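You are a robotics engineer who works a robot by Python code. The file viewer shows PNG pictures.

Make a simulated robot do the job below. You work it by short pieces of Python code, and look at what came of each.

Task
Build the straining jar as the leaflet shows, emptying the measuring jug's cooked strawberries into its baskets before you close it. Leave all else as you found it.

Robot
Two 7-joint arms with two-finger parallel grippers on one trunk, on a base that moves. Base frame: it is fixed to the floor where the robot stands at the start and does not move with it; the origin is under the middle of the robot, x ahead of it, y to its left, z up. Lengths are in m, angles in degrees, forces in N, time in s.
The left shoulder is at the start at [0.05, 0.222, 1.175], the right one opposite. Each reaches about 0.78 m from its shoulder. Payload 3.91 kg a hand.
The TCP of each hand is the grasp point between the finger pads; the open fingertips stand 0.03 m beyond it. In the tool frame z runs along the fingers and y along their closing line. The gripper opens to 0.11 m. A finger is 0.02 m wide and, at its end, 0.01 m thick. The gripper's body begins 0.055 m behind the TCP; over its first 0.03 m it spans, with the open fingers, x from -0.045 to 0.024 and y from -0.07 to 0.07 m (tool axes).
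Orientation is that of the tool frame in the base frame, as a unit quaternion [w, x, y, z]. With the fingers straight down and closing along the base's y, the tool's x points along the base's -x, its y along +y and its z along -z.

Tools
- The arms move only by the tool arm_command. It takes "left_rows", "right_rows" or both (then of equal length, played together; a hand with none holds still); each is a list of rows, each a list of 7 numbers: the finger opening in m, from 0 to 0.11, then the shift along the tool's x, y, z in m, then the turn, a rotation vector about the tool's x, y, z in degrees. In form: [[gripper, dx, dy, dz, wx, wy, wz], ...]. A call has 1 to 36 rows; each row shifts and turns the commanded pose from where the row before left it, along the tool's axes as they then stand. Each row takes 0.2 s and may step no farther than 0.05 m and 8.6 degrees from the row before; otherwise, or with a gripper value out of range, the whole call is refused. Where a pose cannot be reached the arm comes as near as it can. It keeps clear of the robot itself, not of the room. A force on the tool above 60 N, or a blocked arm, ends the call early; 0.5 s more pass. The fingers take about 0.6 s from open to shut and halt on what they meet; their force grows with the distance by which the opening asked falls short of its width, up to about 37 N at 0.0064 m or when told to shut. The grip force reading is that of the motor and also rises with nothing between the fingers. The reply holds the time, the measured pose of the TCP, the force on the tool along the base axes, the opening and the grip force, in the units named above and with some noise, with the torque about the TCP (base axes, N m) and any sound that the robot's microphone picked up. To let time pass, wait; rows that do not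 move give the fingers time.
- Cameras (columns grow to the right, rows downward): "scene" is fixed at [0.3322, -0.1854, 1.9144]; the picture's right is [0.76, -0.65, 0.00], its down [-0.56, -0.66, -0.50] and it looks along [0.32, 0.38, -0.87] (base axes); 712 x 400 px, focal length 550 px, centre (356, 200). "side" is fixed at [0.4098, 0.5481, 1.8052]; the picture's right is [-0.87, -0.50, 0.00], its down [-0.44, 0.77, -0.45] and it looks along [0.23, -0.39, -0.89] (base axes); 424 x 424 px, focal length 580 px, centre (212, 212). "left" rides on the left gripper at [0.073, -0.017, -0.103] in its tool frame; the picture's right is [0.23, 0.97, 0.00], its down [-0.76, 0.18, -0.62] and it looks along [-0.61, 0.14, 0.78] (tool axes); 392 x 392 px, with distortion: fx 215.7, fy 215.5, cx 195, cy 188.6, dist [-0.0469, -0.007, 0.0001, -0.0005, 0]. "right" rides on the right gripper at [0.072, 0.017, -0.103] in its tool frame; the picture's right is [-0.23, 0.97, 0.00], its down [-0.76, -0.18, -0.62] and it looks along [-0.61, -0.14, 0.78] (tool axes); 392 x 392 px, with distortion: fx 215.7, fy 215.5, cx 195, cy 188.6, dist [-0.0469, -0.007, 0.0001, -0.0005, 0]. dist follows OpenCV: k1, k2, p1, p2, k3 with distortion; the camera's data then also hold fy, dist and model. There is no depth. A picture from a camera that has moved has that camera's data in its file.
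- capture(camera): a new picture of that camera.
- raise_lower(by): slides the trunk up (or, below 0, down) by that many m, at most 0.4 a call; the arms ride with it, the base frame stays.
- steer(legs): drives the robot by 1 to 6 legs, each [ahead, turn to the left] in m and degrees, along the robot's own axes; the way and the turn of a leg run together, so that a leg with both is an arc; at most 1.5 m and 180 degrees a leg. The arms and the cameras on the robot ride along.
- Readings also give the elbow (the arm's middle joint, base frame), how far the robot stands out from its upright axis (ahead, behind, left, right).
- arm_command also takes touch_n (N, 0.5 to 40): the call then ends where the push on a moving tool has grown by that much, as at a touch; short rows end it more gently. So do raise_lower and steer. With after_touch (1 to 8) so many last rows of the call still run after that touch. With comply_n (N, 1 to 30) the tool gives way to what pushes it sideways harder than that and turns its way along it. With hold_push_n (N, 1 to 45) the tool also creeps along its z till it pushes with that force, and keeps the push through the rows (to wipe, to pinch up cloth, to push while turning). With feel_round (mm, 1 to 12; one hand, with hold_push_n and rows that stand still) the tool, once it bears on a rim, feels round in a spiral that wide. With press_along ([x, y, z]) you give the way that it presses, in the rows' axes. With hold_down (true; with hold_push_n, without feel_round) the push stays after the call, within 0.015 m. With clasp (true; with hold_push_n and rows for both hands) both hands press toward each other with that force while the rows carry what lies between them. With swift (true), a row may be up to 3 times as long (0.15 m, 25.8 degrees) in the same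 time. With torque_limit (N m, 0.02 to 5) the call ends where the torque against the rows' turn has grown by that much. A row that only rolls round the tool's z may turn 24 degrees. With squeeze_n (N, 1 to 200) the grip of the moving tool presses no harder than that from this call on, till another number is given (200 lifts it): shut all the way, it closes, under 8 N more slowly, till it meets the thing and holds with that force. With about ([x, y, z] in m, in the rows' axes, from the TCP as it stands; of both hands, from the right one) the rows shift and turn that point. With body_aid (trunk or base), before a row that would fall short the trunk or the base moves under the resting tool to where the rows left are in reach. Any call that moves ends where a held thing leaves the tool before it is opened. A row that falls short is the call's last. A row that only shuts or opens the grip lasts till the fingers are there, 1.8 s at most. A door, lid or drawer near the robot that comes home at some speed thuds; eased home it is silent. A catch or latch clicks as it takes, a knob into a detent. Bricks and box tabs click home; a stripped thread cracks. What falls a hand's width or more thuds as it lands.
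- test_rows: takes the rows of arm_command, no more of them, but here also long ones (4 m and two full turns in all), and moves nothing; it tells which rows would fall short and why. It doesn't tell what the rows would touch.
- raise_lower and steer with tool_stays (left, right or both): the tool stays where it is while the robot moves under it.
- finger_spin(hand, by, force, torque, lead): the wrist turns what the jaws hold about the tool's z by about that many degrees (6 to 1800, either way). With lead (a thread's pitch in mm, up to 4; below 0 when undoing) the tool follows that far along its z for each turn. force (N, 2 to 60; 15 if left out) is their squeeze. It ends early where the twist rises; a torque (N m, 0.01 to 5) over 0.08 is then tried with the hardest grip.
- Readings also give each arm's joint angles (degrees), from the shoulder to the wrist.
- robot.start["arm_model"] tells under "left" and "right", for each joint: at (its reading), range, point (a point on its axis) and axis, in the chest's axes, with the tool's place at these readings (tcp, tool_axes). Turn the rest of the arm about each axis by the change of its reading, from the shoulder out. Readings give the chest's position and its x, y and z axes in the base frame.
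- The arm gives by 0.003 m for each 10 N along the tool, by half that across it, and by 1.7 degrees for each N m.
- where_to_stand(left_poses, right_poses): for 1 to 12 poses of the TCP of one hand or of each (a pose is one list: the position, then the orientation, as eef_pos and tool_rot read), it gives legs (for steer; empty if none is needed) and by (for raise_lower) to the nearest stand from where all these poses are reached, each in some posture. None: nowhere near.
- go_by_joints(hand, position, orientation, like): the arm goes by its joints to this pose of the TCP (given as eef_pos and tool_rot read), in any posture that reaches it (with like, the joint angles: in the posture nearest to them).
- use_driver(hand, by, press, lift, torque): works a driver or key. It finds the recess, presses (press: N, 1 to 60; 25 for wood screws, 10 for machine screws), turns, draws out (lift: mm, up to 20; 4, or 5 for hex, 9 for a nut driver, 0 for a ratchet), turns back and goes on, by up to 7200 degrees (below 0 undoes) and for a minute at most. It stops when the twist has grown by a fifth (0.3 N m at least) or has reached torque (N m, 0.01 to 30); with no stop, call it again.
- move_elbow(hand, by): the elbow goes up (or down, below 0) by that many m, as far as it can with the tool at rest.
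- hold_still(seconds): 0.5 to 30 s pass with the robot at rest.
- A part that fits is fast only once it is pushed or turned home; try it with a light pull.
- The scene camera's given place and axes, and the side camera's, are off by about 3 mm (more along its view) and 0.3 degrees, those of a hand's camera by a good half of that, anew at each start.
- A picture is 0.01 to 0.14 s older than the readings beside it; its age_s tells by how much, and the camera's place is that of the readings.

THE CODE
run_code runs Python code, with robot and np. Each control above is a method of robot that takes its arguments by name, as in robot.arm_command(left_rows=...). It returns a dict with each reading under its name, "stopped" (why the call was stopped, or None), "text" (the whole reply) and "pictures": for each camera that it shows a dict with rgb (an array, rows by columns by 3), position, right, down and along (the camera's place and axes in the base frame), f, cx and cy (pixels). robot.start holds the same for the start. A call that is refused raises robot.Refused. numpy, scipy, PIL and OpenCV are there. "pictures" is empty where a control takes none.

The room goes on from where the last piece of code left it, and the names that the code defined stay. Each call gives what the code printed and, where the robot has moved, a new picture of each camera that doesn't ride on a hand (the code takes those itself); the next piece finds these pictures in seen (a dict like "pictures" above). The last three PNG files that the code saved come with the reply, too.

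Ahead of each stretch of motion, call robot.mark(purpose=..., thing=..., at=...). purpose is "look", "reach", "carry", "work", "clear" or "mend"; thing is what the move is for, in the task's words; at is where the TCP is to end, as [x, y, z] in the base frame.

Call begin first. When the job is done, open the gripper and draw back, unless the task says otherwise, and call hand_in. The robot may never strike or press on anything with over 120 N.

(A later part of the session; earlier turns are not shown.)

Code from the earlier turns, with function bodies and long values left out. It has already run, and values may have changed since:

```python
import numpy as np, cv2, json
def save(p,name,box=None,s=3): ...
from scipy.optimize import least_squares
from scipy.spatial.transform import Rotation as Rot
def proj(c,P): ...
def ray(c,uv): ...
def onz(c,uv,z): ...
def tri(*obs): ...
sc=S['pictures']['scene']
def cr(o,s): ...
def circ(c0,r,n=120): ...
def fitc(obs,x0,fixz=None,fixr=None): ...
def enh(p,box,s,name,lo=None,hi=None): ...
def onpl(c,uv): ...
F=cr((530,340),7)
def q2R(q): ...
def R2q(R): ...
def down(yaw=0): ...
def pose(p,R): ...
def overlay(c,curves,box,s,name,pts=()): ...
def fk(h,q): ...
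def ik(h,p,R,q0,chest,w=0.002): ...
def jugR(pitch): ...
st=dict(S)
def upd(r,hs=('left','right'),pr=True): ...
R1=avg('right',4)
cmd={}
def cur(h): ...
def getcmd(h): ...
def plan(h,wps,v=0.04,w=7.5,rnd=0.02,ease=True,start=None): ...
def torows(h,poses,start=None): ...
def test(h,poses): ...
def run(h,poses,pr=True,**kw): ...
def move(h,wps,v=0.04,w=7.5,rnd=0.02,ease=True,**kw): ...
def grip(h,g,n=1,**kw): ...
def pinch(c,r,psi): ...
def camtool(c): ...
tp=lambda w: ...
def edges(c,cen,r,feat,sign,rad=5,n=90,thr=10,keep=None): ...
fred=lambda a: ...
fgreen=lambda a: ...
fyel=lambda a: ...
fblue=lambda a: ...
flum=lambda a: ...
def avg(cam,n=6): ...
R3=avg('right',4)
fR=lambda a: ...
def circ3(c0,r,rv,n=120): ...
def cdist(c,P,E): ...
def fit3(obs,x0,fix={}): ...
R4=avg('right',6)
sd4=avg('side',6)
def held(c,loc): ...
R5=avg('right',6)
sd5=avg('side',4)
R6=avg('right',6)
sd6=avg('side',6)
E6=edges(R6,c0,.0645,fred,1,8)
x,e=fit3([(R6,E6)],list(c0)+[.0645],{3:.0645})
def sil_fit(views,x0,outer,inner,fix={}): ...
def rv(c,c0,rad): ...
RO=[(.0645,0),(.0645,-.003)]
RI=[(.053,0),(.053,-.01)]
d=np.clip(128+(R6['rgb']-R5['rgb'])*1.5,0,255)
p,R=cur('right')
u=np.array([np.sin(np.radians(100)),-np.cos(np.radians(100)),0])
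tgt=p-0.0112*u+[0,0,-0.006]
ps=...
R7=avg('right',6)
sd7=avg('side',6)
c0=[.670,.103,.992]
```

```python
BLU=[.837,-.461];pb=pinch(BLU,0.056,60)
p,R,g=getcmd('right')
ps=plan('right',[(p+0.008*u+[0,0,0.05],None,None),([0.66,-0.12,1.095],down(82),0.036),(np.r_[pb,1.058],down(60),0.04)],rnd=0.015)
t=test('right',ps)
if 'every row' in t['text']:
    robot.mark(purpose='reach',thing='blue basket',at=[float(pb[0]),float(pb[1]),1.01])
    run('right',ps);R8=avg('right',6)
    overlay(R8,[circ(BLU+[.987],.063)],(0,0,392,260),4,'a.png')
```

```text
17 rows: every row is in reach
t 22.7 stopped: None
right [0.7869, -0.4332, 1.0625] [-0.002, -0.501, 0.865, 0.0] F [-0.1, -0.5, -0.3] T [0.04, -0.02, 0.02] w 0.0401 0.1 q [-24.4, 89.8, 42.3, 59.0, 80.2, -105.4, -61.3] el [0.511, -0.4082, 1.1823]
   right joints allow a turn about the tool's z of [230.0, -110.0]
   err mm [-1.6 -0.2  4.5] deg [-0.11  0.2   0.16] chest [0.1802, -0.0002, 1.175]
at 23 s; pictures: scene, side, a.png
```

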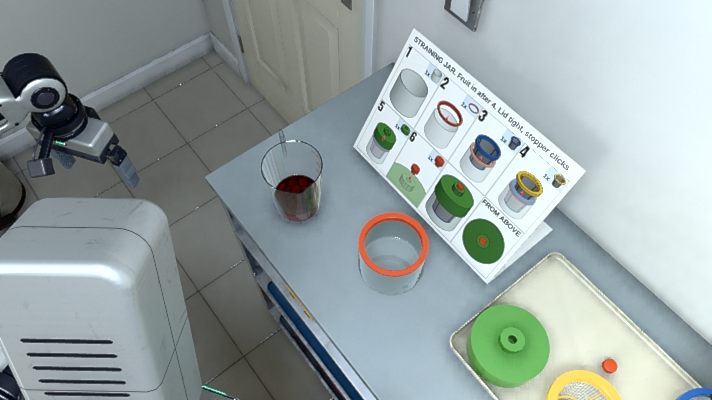

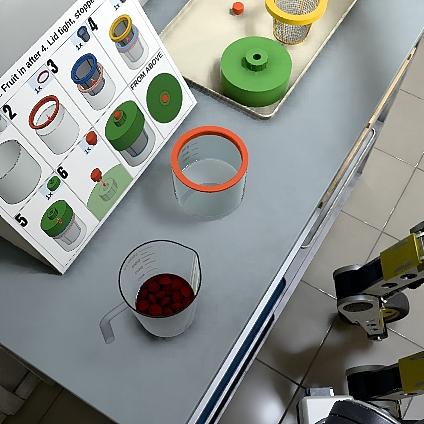

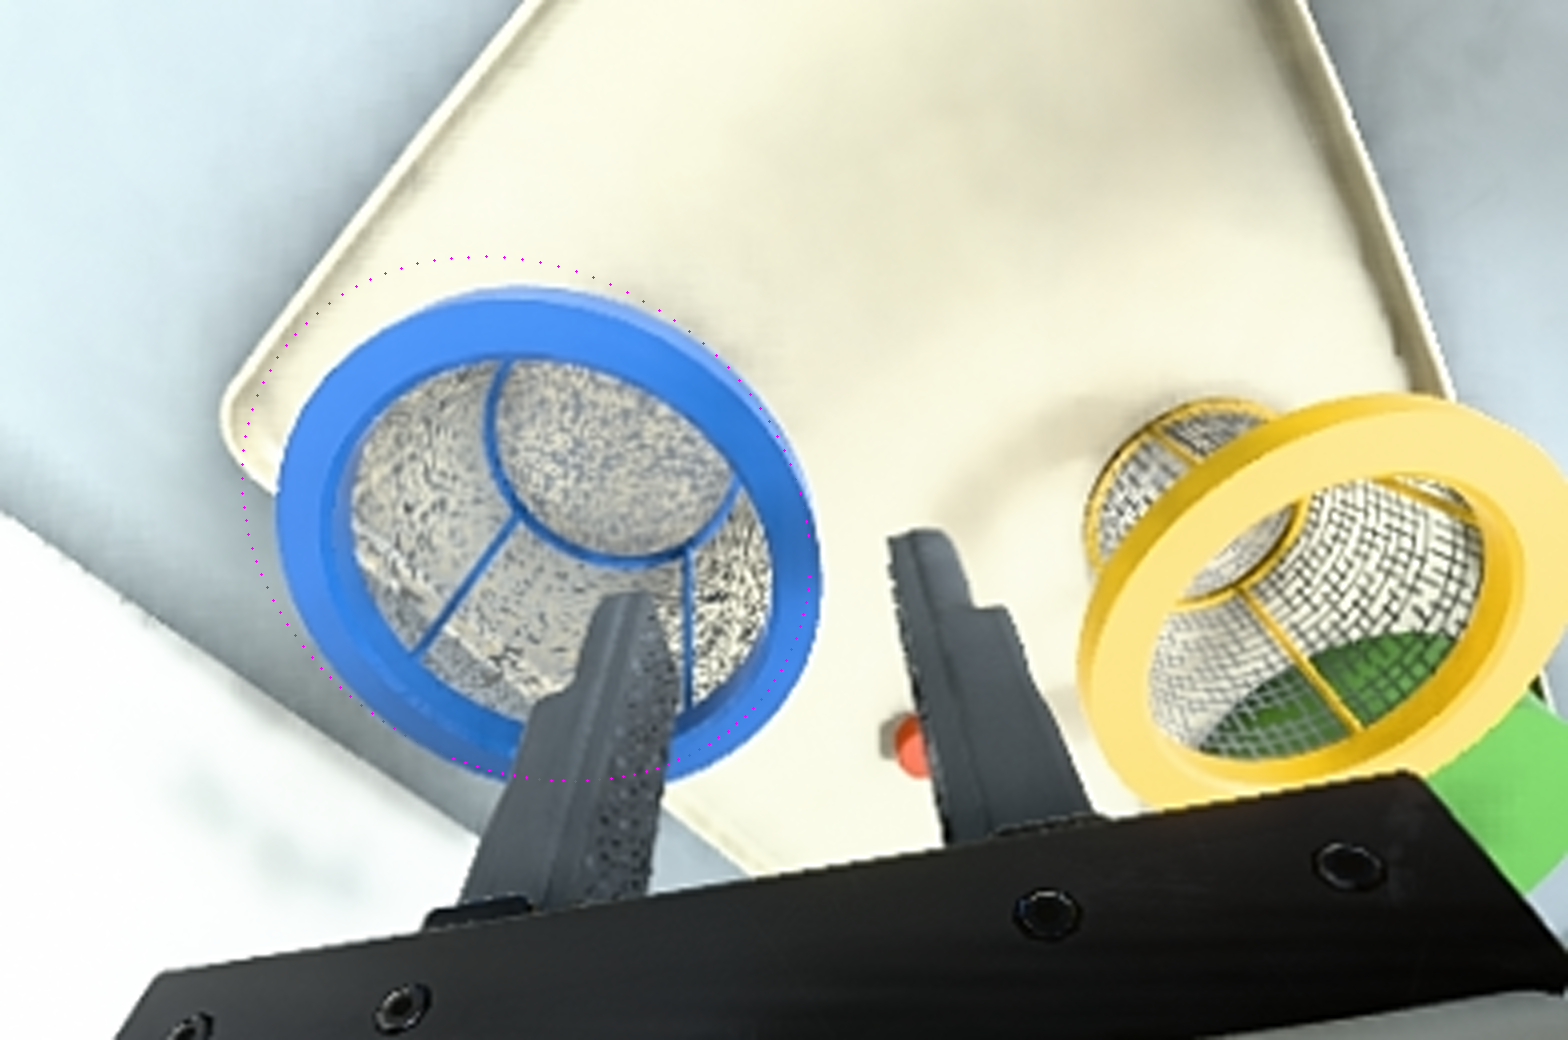

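```python
sc8=avg('scene',6);sd8=avg('side',6);c0=[.670,.103,.992]
print('ring by fixed',sil_fit([rv(sc8,c0,3),rv(sd8,c0,3)],c0,RO,RI))
def bv(c,c0,rad,ft,ro,ri,dz=-.004): return (c,edges(c,np.array(c0)+[0,0,dz],ro,ft,1,rad,n=180,thr=6),edges(c,np.array(c0)+[0,0,dz],ri,ft,-1,rad,n=180,thr=6))
cy=[.7126,-.3121,.982]
YO=[(.0605,0),(.0605,-.008)];YI=[(.044,0),(.042,-.014)]
print('yel all',sil_fit([bv(c,cy,rad,fyel,.061,.043) for c,rad in((R1,6),(R8,7),(sc8,4),(sd8,4))],cy,YO,YI,{3:0,4:0}))
x,e=sil_fit([bv(c,cy,rad,fyel,.061,.043) for c,rad in((R1,6),(R8,7))],cy,YO,YI,{3:0,4:0});print('yel hand',x,e)
overlay(R8,[circ(x[:3]+[0,0,dz],r+x[5]) for r,dz in YO]+[circ(x[:3]+[0,0,dz],r+x[6]) for r,dz in YI]+[circ([x[0],x[1],.896],.036)],(260,90,392,210),9,'b.png')
cb=[.835,-.454,.985]
BO=[(.0605,0),(.0605,-.008)];BI=[(.05,0),(.048,-.014)]
x,e=sil_fit([bv(c,cb,rad,fblue,.061,.048) for c,rad in((R8,7),(sc8,4))],cb,BO,BI,{3:0,4:0});print('blue',x,e)
overlay(R8,[circ(x[:3]+[0,0,dz],r+x[5]) for r,dz in BO]+[circ(x[:3]+[0,0,dz],r+x[6]) for r,dz in BI]+[circ([x[0],x[1],.896],.041)],(60,62,215,205),8,'a.png')
```

```text
ring by fixed (array([ 0.6691,  0.1027,  0.9918,  0.0105, -0.0052,  0.0001,  0.0005]), 0.25)
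yel all (array([ 0.7105, -0.3102,  0.9823,  0.    ,  0.    ,  0.0008,  0.002 ]), 0.86)
yel hand [ 0.7104 -0.3103  0.983   0.      0.      0.0011  0.0023] 0.84
blue [ 0.834  -0.4551  0.9961  0.      0.     -0.002  -0.0001] 0.49
at 23 s; pictures: b.png, a.png
```

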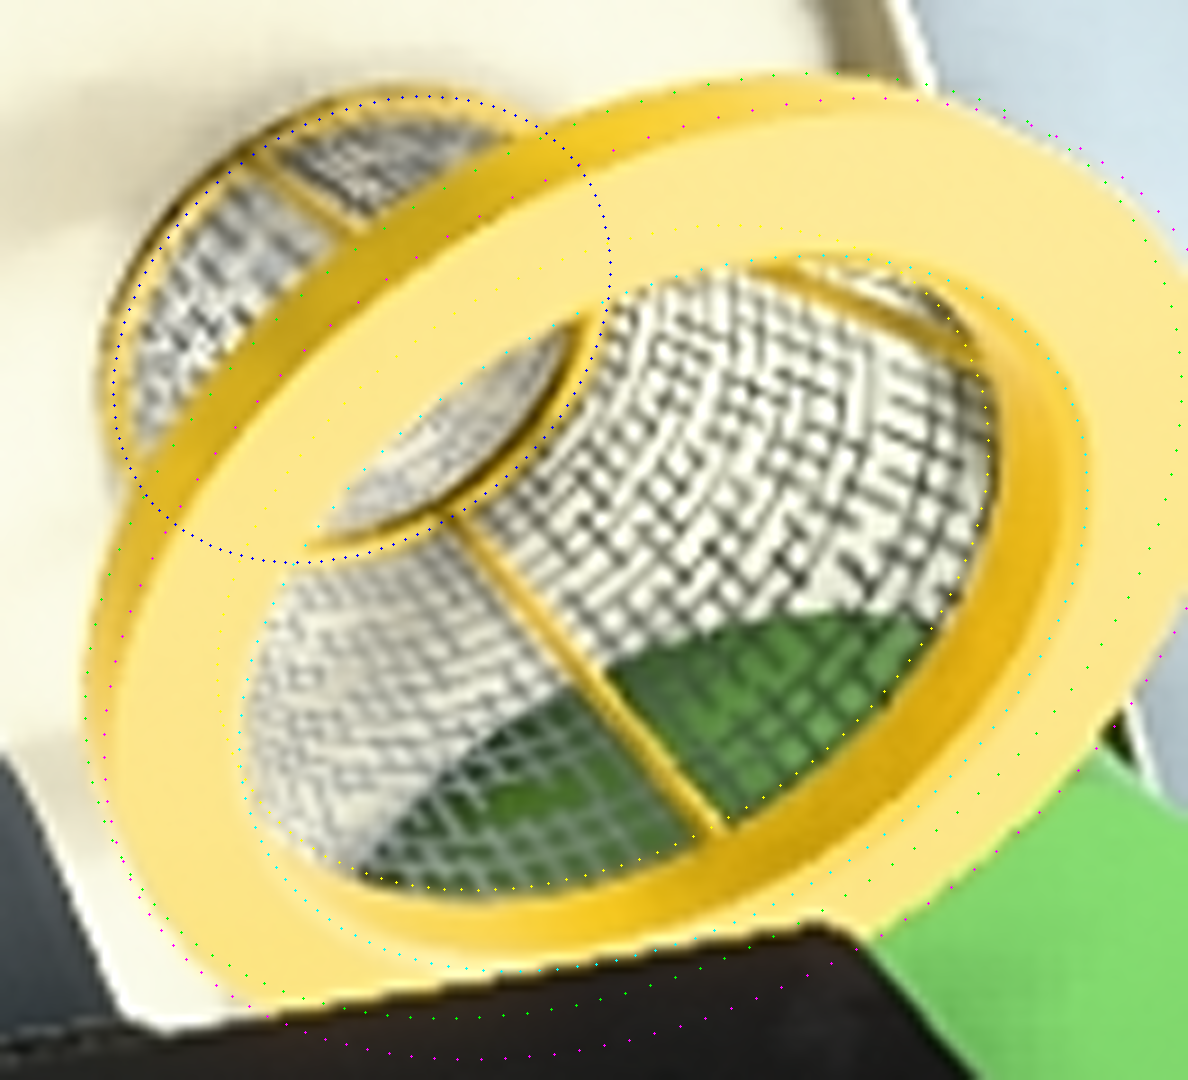

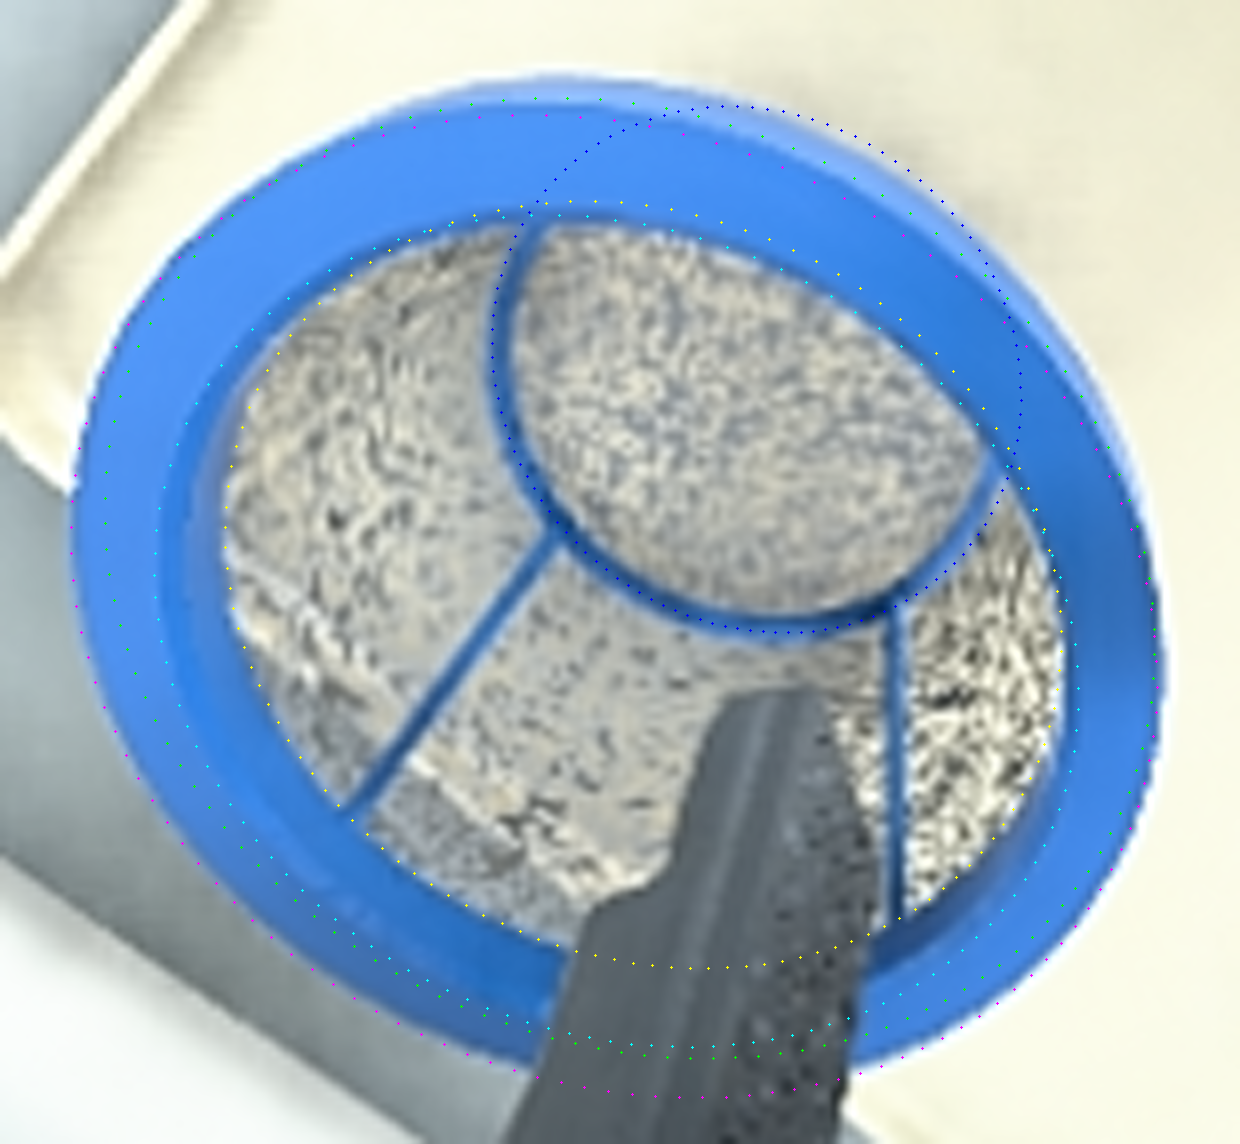

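```python
M1=cr((60,62),8);M2=cr((260,90),9)
bt=np.array([M1(*p) for p in [(545,102),(700,122),(850,185),(1000,300),(1100,440),(1166,670),(1140,820),(1060,950),(950,1035),(870,1070),(500,1062),(380,1003),(250,895),(140,750),(78,600),(72,500),(110,350),(200,230),(320,148)]])
bb=np.array([M1(*p) for p in [(535,235),(503,320),(510,420),(560,520),(650,595),(780,628),(895,600),(960,540),(993,470)]])
for z in(.984,.988,.992,.996): print(fit3([(R8,bt)],cb+[.06],{2:z,4:0,5:0}),fitc([(sc,F(*p)) for p in [(1030,415),(1070,375),(1130,345),(1210,333),(1270,340)]],[.85,-.45,.98,.063],fixz=z,fixr=0.061))
print('foot',fit3([(R8,bb)],[.834,-.455,.896,.04],{2:.896,4:0,5:0}))
yt=np.array([M2(*p) for p in [(850,110),(700,130),(550,190),(400,285),(260,420),(160,570),(118,720),(150,880),(240,995),(1000,125),(1110,190),(1180,285),(1130,680),(1020,810),(900,920)]])
ya=np.array([[x/4,y/4] for x,y in [(10,38),(90,62),(170,130),(230,225),(270,340),(272,420),(240,490),(180,525),(110,529),(40,513)]])
print('yel',fit3([(R8,yt),(R1,ya)],cy+[.06],{4:0,5:0}))
for z in (.978,.981,.984):print(fit3([(R8,yt)],cy+[.06],{2:z,4:0,5:0}),fit3([(R1,ya)],cy+[.06],{2:z,4:0,5:0}))
yb=np.array([M2(*p) for p in [(800,72),(650,90),(520,140),(370,225),(250,335),(140,470),(90,620)]])
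x=fit3([(R8,yt)],cy+[.06],{2:.981,4:0,5:0})[0];print(fit3([(R8,yb)],x,{0:x[0],1:x[1],3:x[3],4:0,5:0}))
```

```text
(array([ 0.8398, -0.453 ,  0.984 ,  0.0629,  0.    ,  0.    ]), 0.13) (array([ 0.8392, -0.4585,  0.984 ,  0.061 ]), np.float64(0.27))
(array([ 0.8375, -0.4537,  0.988 ,  0.0615,  0.    ,  0.    ]), 0.13) (array([ 0.8369, -0.4576,  0.988 ,  0.061 ]), np.float64(0.26))
(array([ 0.8353, -0.4545,  0.992 ,  0.0602,  0.    ,  0.    ]), 0.13) (array([ 0.8346, -0.4567,  0.992 ,  0.061 ]), np.float64(0.25))
(array([ 0.833 , -0.4552,  0.996 ,  0.0588,  0.    ,  0.    ]), 0.13) (array([ 0.8323, -0.4558,  0.996 ,  0.061 ]), np.float64(0.24))
foot (array([ 0.8356, -0.4548,  0.896 ,  0.039 ,  0.    ,  0.    ]), 0.08)
yel (array([ 0.7104, -0.3096,  0.9826,  0.0608,  0.    ,  0.    ]), 0.5)
(array([ 0.7095, -0.3062,  0.978 ,  0.0614,  0.    ,  0.    ]), 0.18) (array([ 0.7125, -0.3133,  0.978 ,  0.0623,  0.    ,  0.    ]), 0.46)
(array([ 0.71  , -0.3091,  0.981 ,  0.0604,  0.    ,  0.    ]), 0.18) (array([ 0.7113, -0.3111,  0.981 ,  0.0615,  0.    ,  0.    ]), 0.46)
(array([ 0.7104, -0.312 ,  0.984 ,  0.0595,  0.    ,  0.    ]), 0.18) (array([ 0.71  , -0.3089,  0.984 ,  0.0607,  0.    ,  0.    ]), 0.46)
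(array([ 0.71  , -0.3091,  0.9687,  0.0604,  0.    ,  0.    ]), 0.32)
at 23 s; pictures: none, as the robot has not moved
```

```python
def sync(h,g=None):
    g0=getcmd(h)[2];cmd[h]=cur(h)+(g0 if g is None else g,)
BLU=[.8358,-.4545];pb=pinch(BLU,0.0548,60)
sync('right')
move('right',[(np.r_[pb,1.035],down(60),0.032),(np.r_[pb,1.011],down(60),0.028)],v=0.015,rnd=0.006)
R9=avg('right',6)
def top_edges(c,c0,r,ft,rad=6): return edges(c,c0,r,ft,1,rad,n=180,thr=5)
fb2=lambda a:np.minimum(fblue(a),25)*3
BO=[(.0606,0),(.0606,-.012)];BI=[(.0515,0),(.0495,-.003),(.0495,-.015)]
cb=BLU+[.9905]
print(sil_fit([bv(R8,cb,6,fb2,.061,.049),bv(R9,cb,7,fb2,.061,.049)],cb,BO,BI,{3:0,4:0}))
x,e=sil_fit([bv(R9,cb,7,fb2,.061,.049)],cb,BO,BI,{5:0.0003});print(x,e)
def ovb(c,x,O,I,name,extra=[],box=(0,0,392,260),s=4):
    Rr=Rot.from_rotvec([x[3],x[4],0])
    overlay(c,[x[:3]+Rr.apply(circ([0,0,dz],r+x[5])) for r,dz in O]+[x[:3]+Rr.apply(circ([0,0,dz],r+x[6])) for r,dz in I[-1:]]+extra,box,s,name)
ovb(R9,x,BO,BI,'a.png')
```

```text
t 24.2 stopped: None
right [0.7909, -0.4272, 1.0102] [0.001, -0.502, 0.865, 0.002] F [-0.4, -0.1, 0.4] T [0.01, 0.02, 0.0] w 0.0292 0.1 q [-27.4, 87.3, 37.0, 61.2, 83.5, -97.1, -59.4] el [0.5035, -0.4104, 1.1681]
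   right joints allow a turn about the tool's z of [230.0, -110.0]
   err mm [ 2.6 -0.1 -0.8] deg [0.26 0.02 0.26] chest [0.1803, -0.0003, 1.175]
(array([ 0.8384, -0.4534,  0.9881,  0.    ,  0.    ,  0.0017,  0.0003]), 0.44)
[ 0.8366 -0.4532  0.9913 -0.0136  0.0149  0.0003 -0.0001] 0.35
at 24 s; pictures: scene, side, a.png
```

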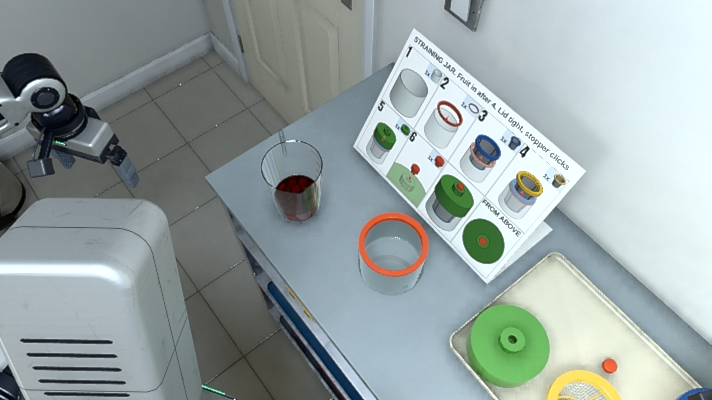

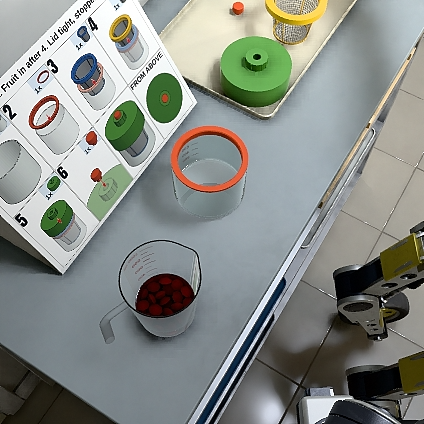

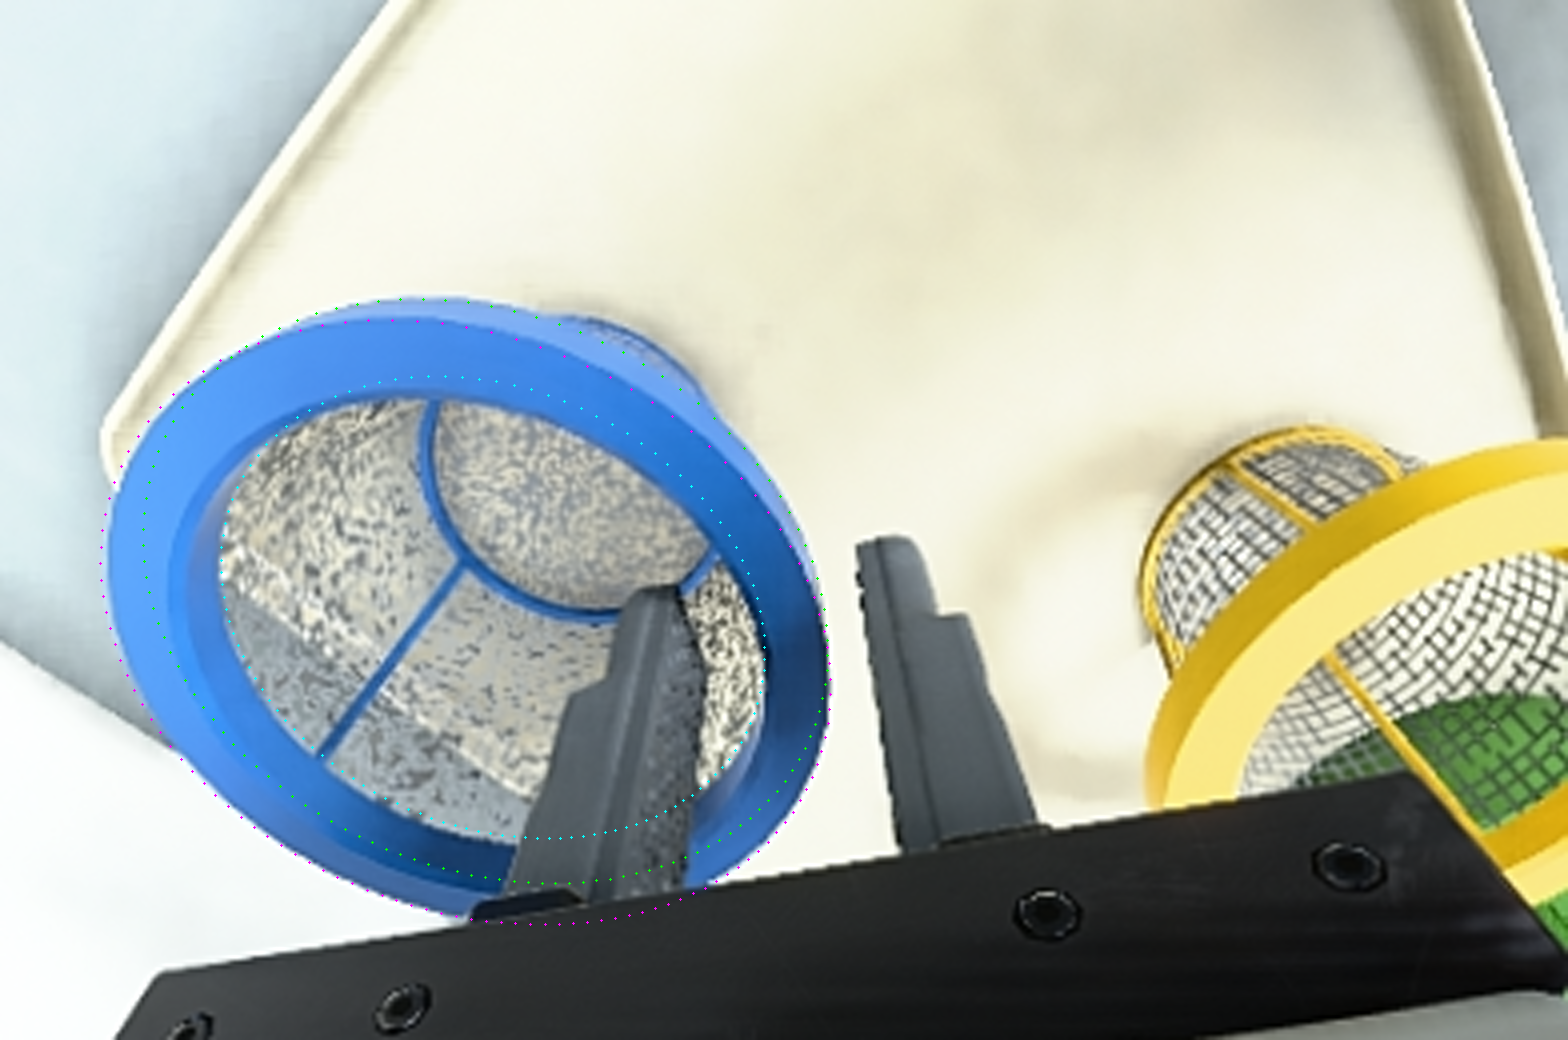

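```python
grip('right',0.0,squeeze_n=30)
R10=avg('right',6)
fb3=lambda a:np.minimum(fblue(a),50)*2
x,e=sil_fit([bv(R10,cb,7,fb3,.061,.049)],cb,BO,BI,{5:0.0});print(x,e);ovb(R10,x,BO,BI,'a.png',s=3)
JC=np.array([.6698,.1028]);pj=pinch(JC,0.0548,90)
sync('right');p,R,g=getcmd('right')
ps=plan('right',[(p+[-0.006,0.003,0.09],None,None),([0.73,-0.35,1.145],down(65),None),([0.635,-0.06,1.15],down(84),None),(np.r_[pj,1.135],down(90),None)],v=0.032)
test('right',ps);
```

```text
t 25.3 stopped: None
right [0.7909, -0.4272, 1.0103] [0.001, -0.502, 0.865, 0.002] F [1.1, 0.1, -0.3] T [0.02, 0.0, -0.02] w 0.011 25.1 q [-27.4, 87.4, 37.0, 61.2, 83.5, -97.2, -59.5] el [0.5035, -0.4104, 1.1681]
   left_mean force [0.06, -0.17, -0.19]
   right_mean force [-0.03, -0.11, 0.03]
   right joints allow a turn about the tool's z of [230.0, -110.0]
   err mm [ 2.6 -0.1 -0.7] deg [0.26 0.02 0.26] chest [0.1803, -0.0003, 1.175]
[ 0.8405 -0.4528  0.9903  0.0167  0.0073  0.      0.0008] 0.61
23 rows: every row is in reach
at 25 s; pictures: scene, side, a.png
```

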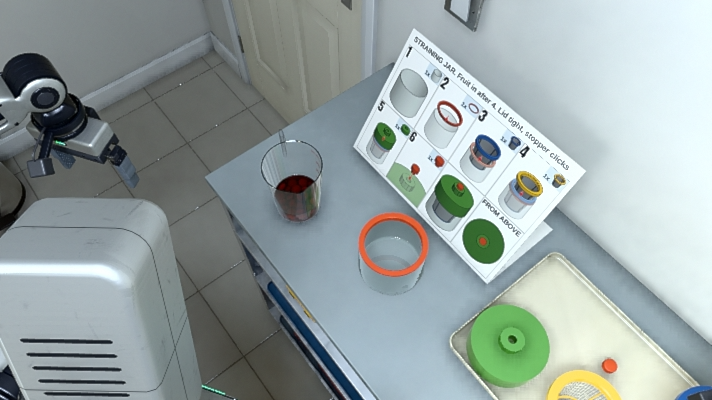

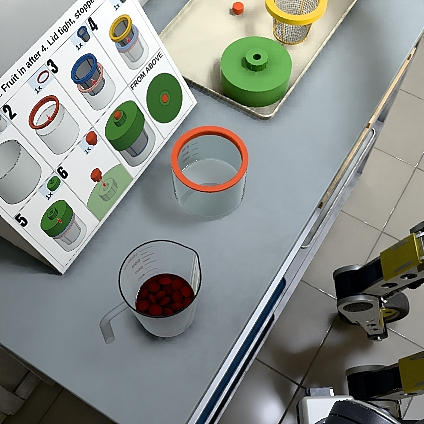

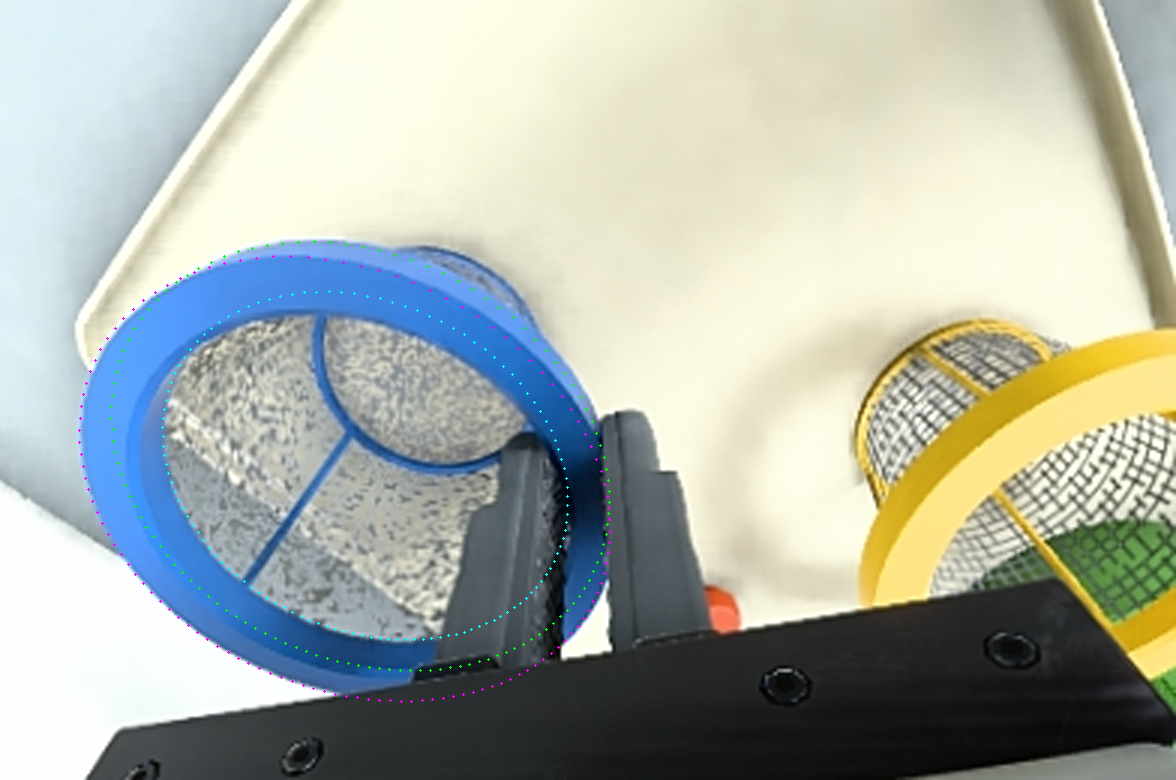

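```python
robot.mark(purpose='carry',thing='blue basket into the jar',at=[float(pj[0]),float(pj[1]),1.025])
run('right',ps)
R11=avg('right',6);sd11=avg('side',6);sc11=avg('scene',4)
c0=held(R11,[0,-.0548,.02]);fb4=lambda a:np.clip(fblue(a),25,70)*2
x,e=sil_fit([bv(R11,c0,8,fb4,.061,.049)],c0,BO,BI,{5:0.0});print(c0,x,e)
x,e=sil_fit([bv(R11,c0,8,fb4,.061,.049),bv(sd11,c0,5,fb4,.061,.049)],c0,BO,BI);print(c0,x,e)
ovb(R11,x,BO,BI,'a.png',[circ([.6703,.1028,.992],.0645)]);ovb(sd11,x,BO,BI,'b.png',box=(150,80,280,230),s=7)
```

```text
t 31.9 stopped: None
right [0.618, 0.1043, 1.1302] [-0.001, -0.705, 0.709, -0.003] F [1.1, 1.1, -1.5] T [-0.01, 0.04, 0.03] w 0.011 24.9 q [-51.3, 146.7, 66.5, 98.1, 121.1, -86.4, -1.2] el [0.5925, -0.1818, 1.3302]
   right joints allow a turn about the tool's z of [170.0, -170.0]
   err mm [ 3.   1.5 -4.8] deg [-0.32 -0.16 -0.32] chest [0.1803, -0.0006, 1.1748]
[0.67285516 0.10387709 1.1103563 ] [ 0.6745  0.1037  1.1121 -0.0103  0.0155  0.      0.0006] 0.67
[0.67285516 0.10387709 1.1103563 ] [ 0.6742  0.1038  1.1118 -0.0171  0.0029  0.0002  0.0003] 0.66
at 32 s; pictures: scene, side, a.png, b.png
```

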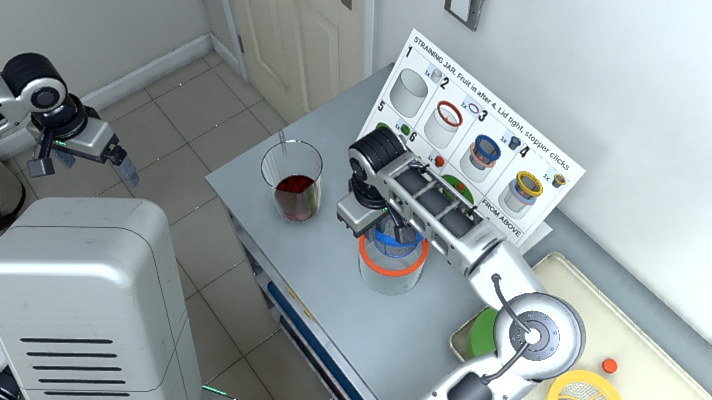

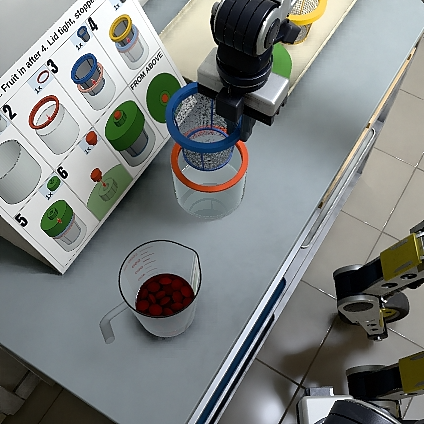

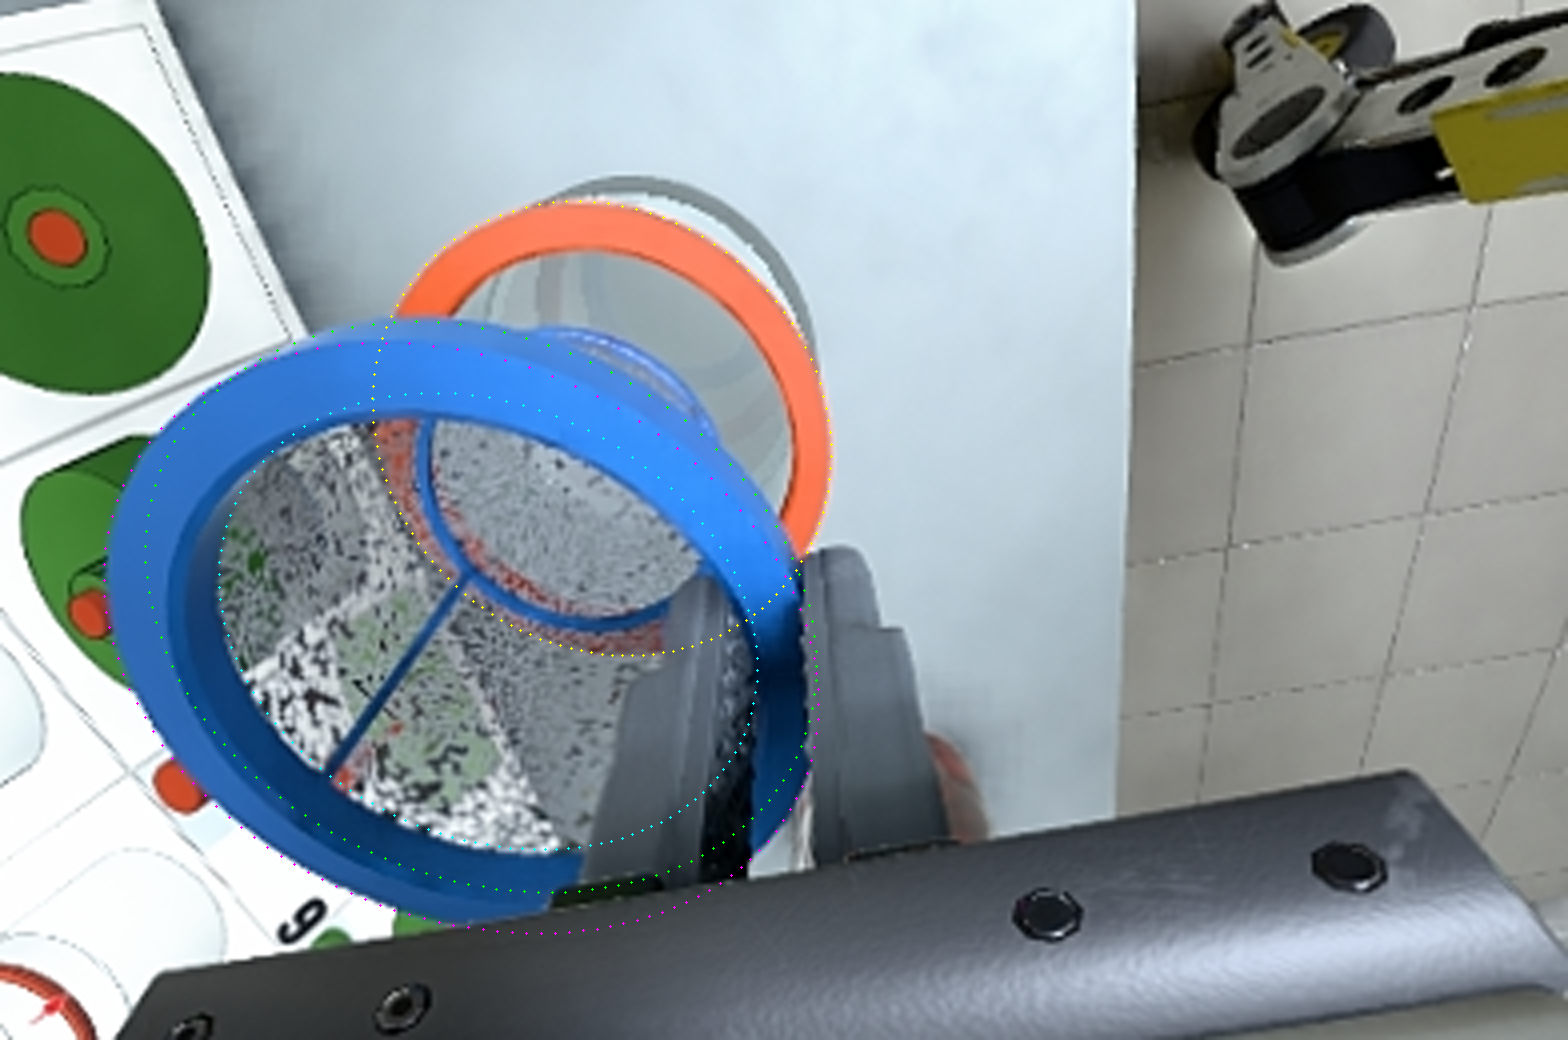

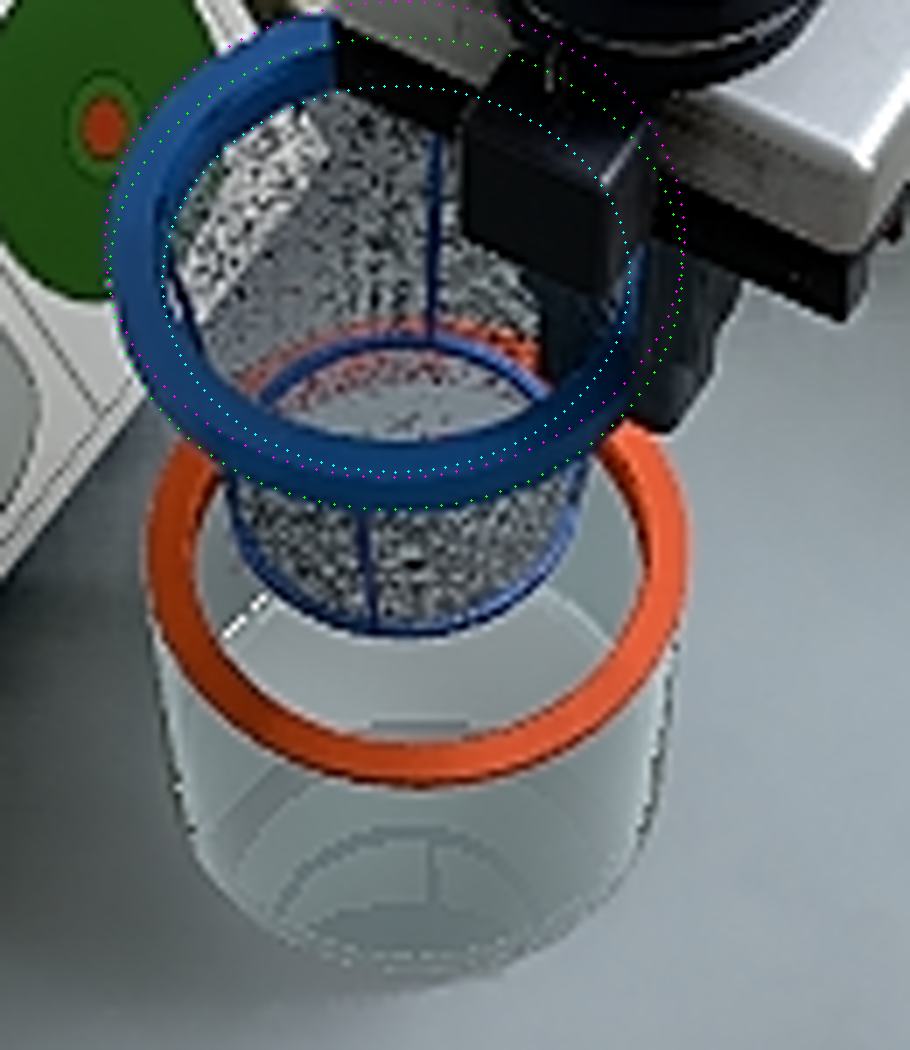

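```python
bloc=R11['tcp'][1].inv().apply(np.array([.6738,.1035,1.1112])-R11['tcp'][0])
def lower_to(loc,cxy,z,v,**kw):
    sync('right');p,R,g=getcmd('right');t=np.r_[cxy,z]-R.apply(loc);m=t.copy();m[2]=p[2]+0.45*(t[2]-p[2])
    return move('right',[(m,None,None),(t,None,None)],v=v,rnd=v/3,**kw)
RC=np.array([.6701,.1028])
lower_to(bloc,RC,1.022,0.02)
p,R=cur('right');print('centre',p+R.apply(bloc))
if abs(st['right_ft_force'][2])<4:
    lower_to(bloc,RC,0.999,0.0025,ease=False,touch_n=2.5)
p,R=cur('right');print('centre',p+R.apply(bloc))
R12=avg('right',6);sd12=avg('side',6);c0=held(R12,bloc)
x,e=sil_fit([bv(R12,c0,8,fb4,.061,.049),bv(sd12,c0,4,fb4,.061,.049)],c0,BO,BI);print(x,e)
save(R12,'a.png',(0,0,392,260),3);save(sd12,'b.png',(160,105,260,230),7)
```

```text
t 33.7 stopped: None
right [0.6133, 0.1046, 1.0408] [-0.002, -0.706, 0.709, -0.003] F [0.6, -0.7, -1.0] T [-0.05, 0.01, 0.04] w 0.011 25.1 q [-58.0, 146.9, 60.3, 105.0, 113.5, -74.3, 3.3] el [0.6053, -0.1734, 1.3045]
   right joints allow a turn about the tool's z of [170.0, -170.0]
   err mm [-1.   1.  -0.2] deg [-0.08  0.08  0.08] chest [0.1801, -0.0005, 1.1748]
centre [0.66907399 0.10385194 1.02172168]
t 35.9 stopped: stopped in row 9 (right hand): the force on the tool changed by as much as was asked; the commanded pose now lies on the row's line, as far along as the tool got
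right [0.6159, 0.1032, 1.0266] [-0.001, -0.704, 0.71, -0.004] F [-0.5, -0.3, -0.4] T [0.01, 0.01, -0.02] w 0.011 25.3 q [-59.3, 146.7, 58.9, 105.4, 111.9, -72.3, 3.4] el [0.6113, -0.1726, 1.3]
   right joints allow a turn about the tool's z of [170.0, -170.0]
   stopped in row 9 (right hand) the force on the tool changed by as much as was asked; the commanded pose now lies on the row's line, as far along as the tool got
   err mm [ 1.6 -0.3  8.5] deg [-0.   -0.16 -0.24] chest [0.1801, -0.0005, 1.1748]
centre [0.67172437 0.10221541 1.00768043]
[ 0.6707  0.1031  1.0062 -0.0161  0.0024  0.0002  0.0002] 0.49
at 36 s; pictures: scene, side, a.png, b.png
```

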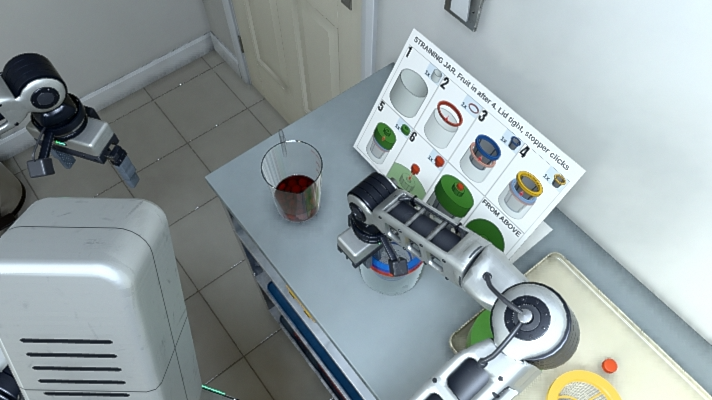

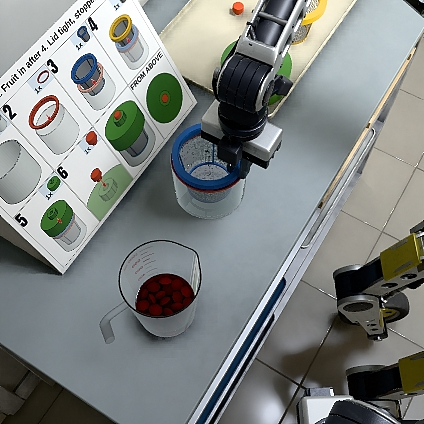

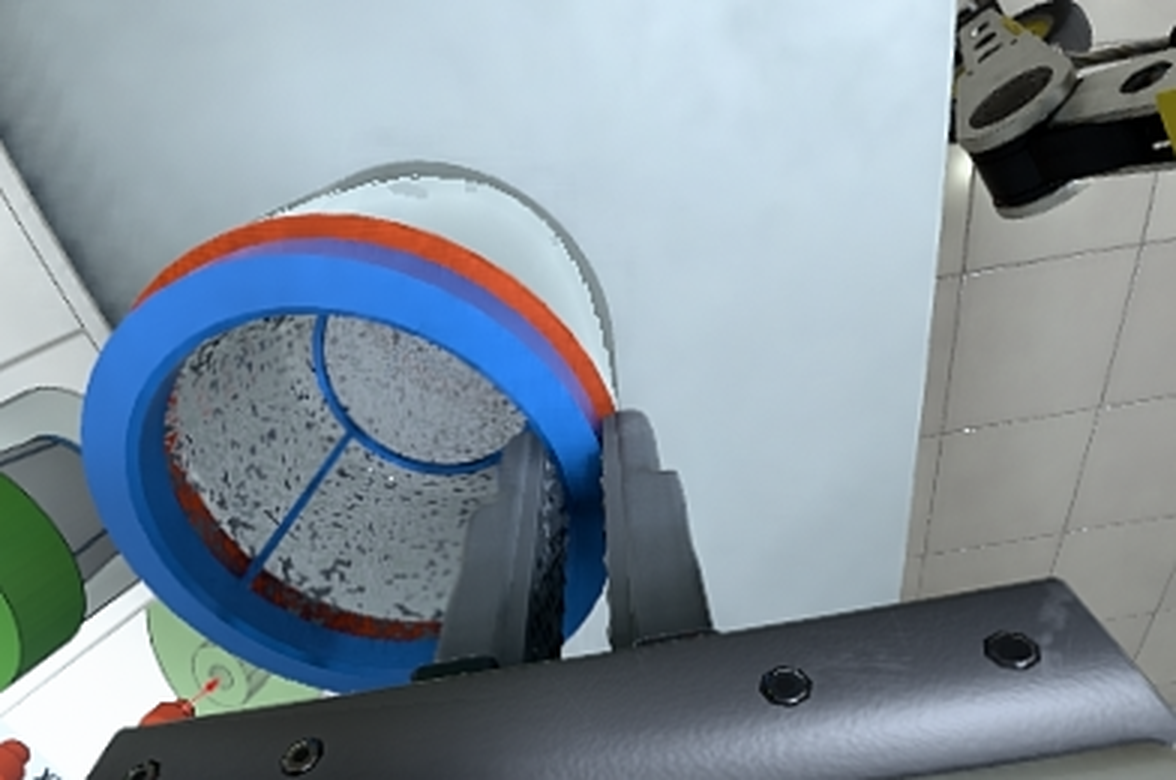

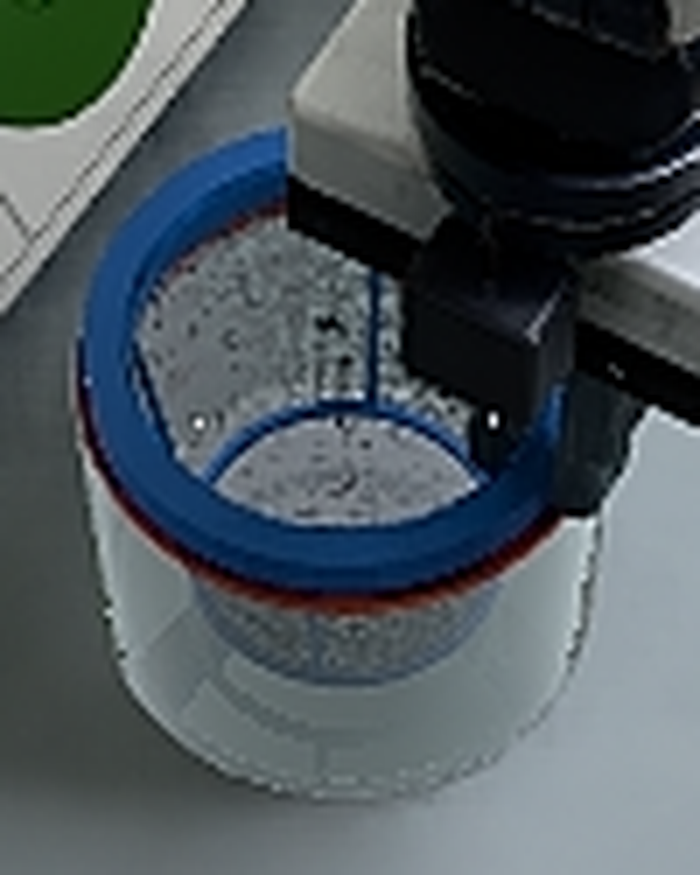

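```python
p,R,g=getcmd('right')
robot.mark(purpose='clear',thing='blue basket',at=[float(p[0]),float(p[1]),1.08])
grip('right',0.03)
R13=avg('right',6);sd13=avg('side',6);c0=[.6705,.103,1.005]
x,e=sil_fit([bv(R13,c0,8,fb4,.061,.049),bv(sd13,c0,4,fb4,.061,.049)],c0,BO,BI);print(x,e)
save(np.clip(128+(R13['rgb']-R12['rgb'])*1.5,0,255),'a.png',(10,50,230,240),4)
```

```text
t 36.6 stopped: None
right [0.6159, 0.1032, 1.0266] [-0.001, -0.705, 0.71, -0.003] F [0.5, -0.5, 0.1] T [-0.03, 0.01, 0.01] w 0.0299 0.0 q [-59.3, 146.7, 58.9, 105.4, 111.9, -72.3, 3.5] el [0.6113, -0.1726, 1.3]
   left_mean force [-0.2, 0.02, 0.12]
   right_mean force [-0.41, -0.03, 0.1]
   right joints allow a turn about the tool's z of [170.0, -170.0]
   err mm [0. 0. 0.] deg [0.08 0.08 0.08] chest [0.1801, -0.0005, 1.1748]
[ 0.6706  0.1031  1.0061 -0.0106  0.0076  0.0003  0.0005] 0.46
at 37 s; pictures: scene, side, a.png
```

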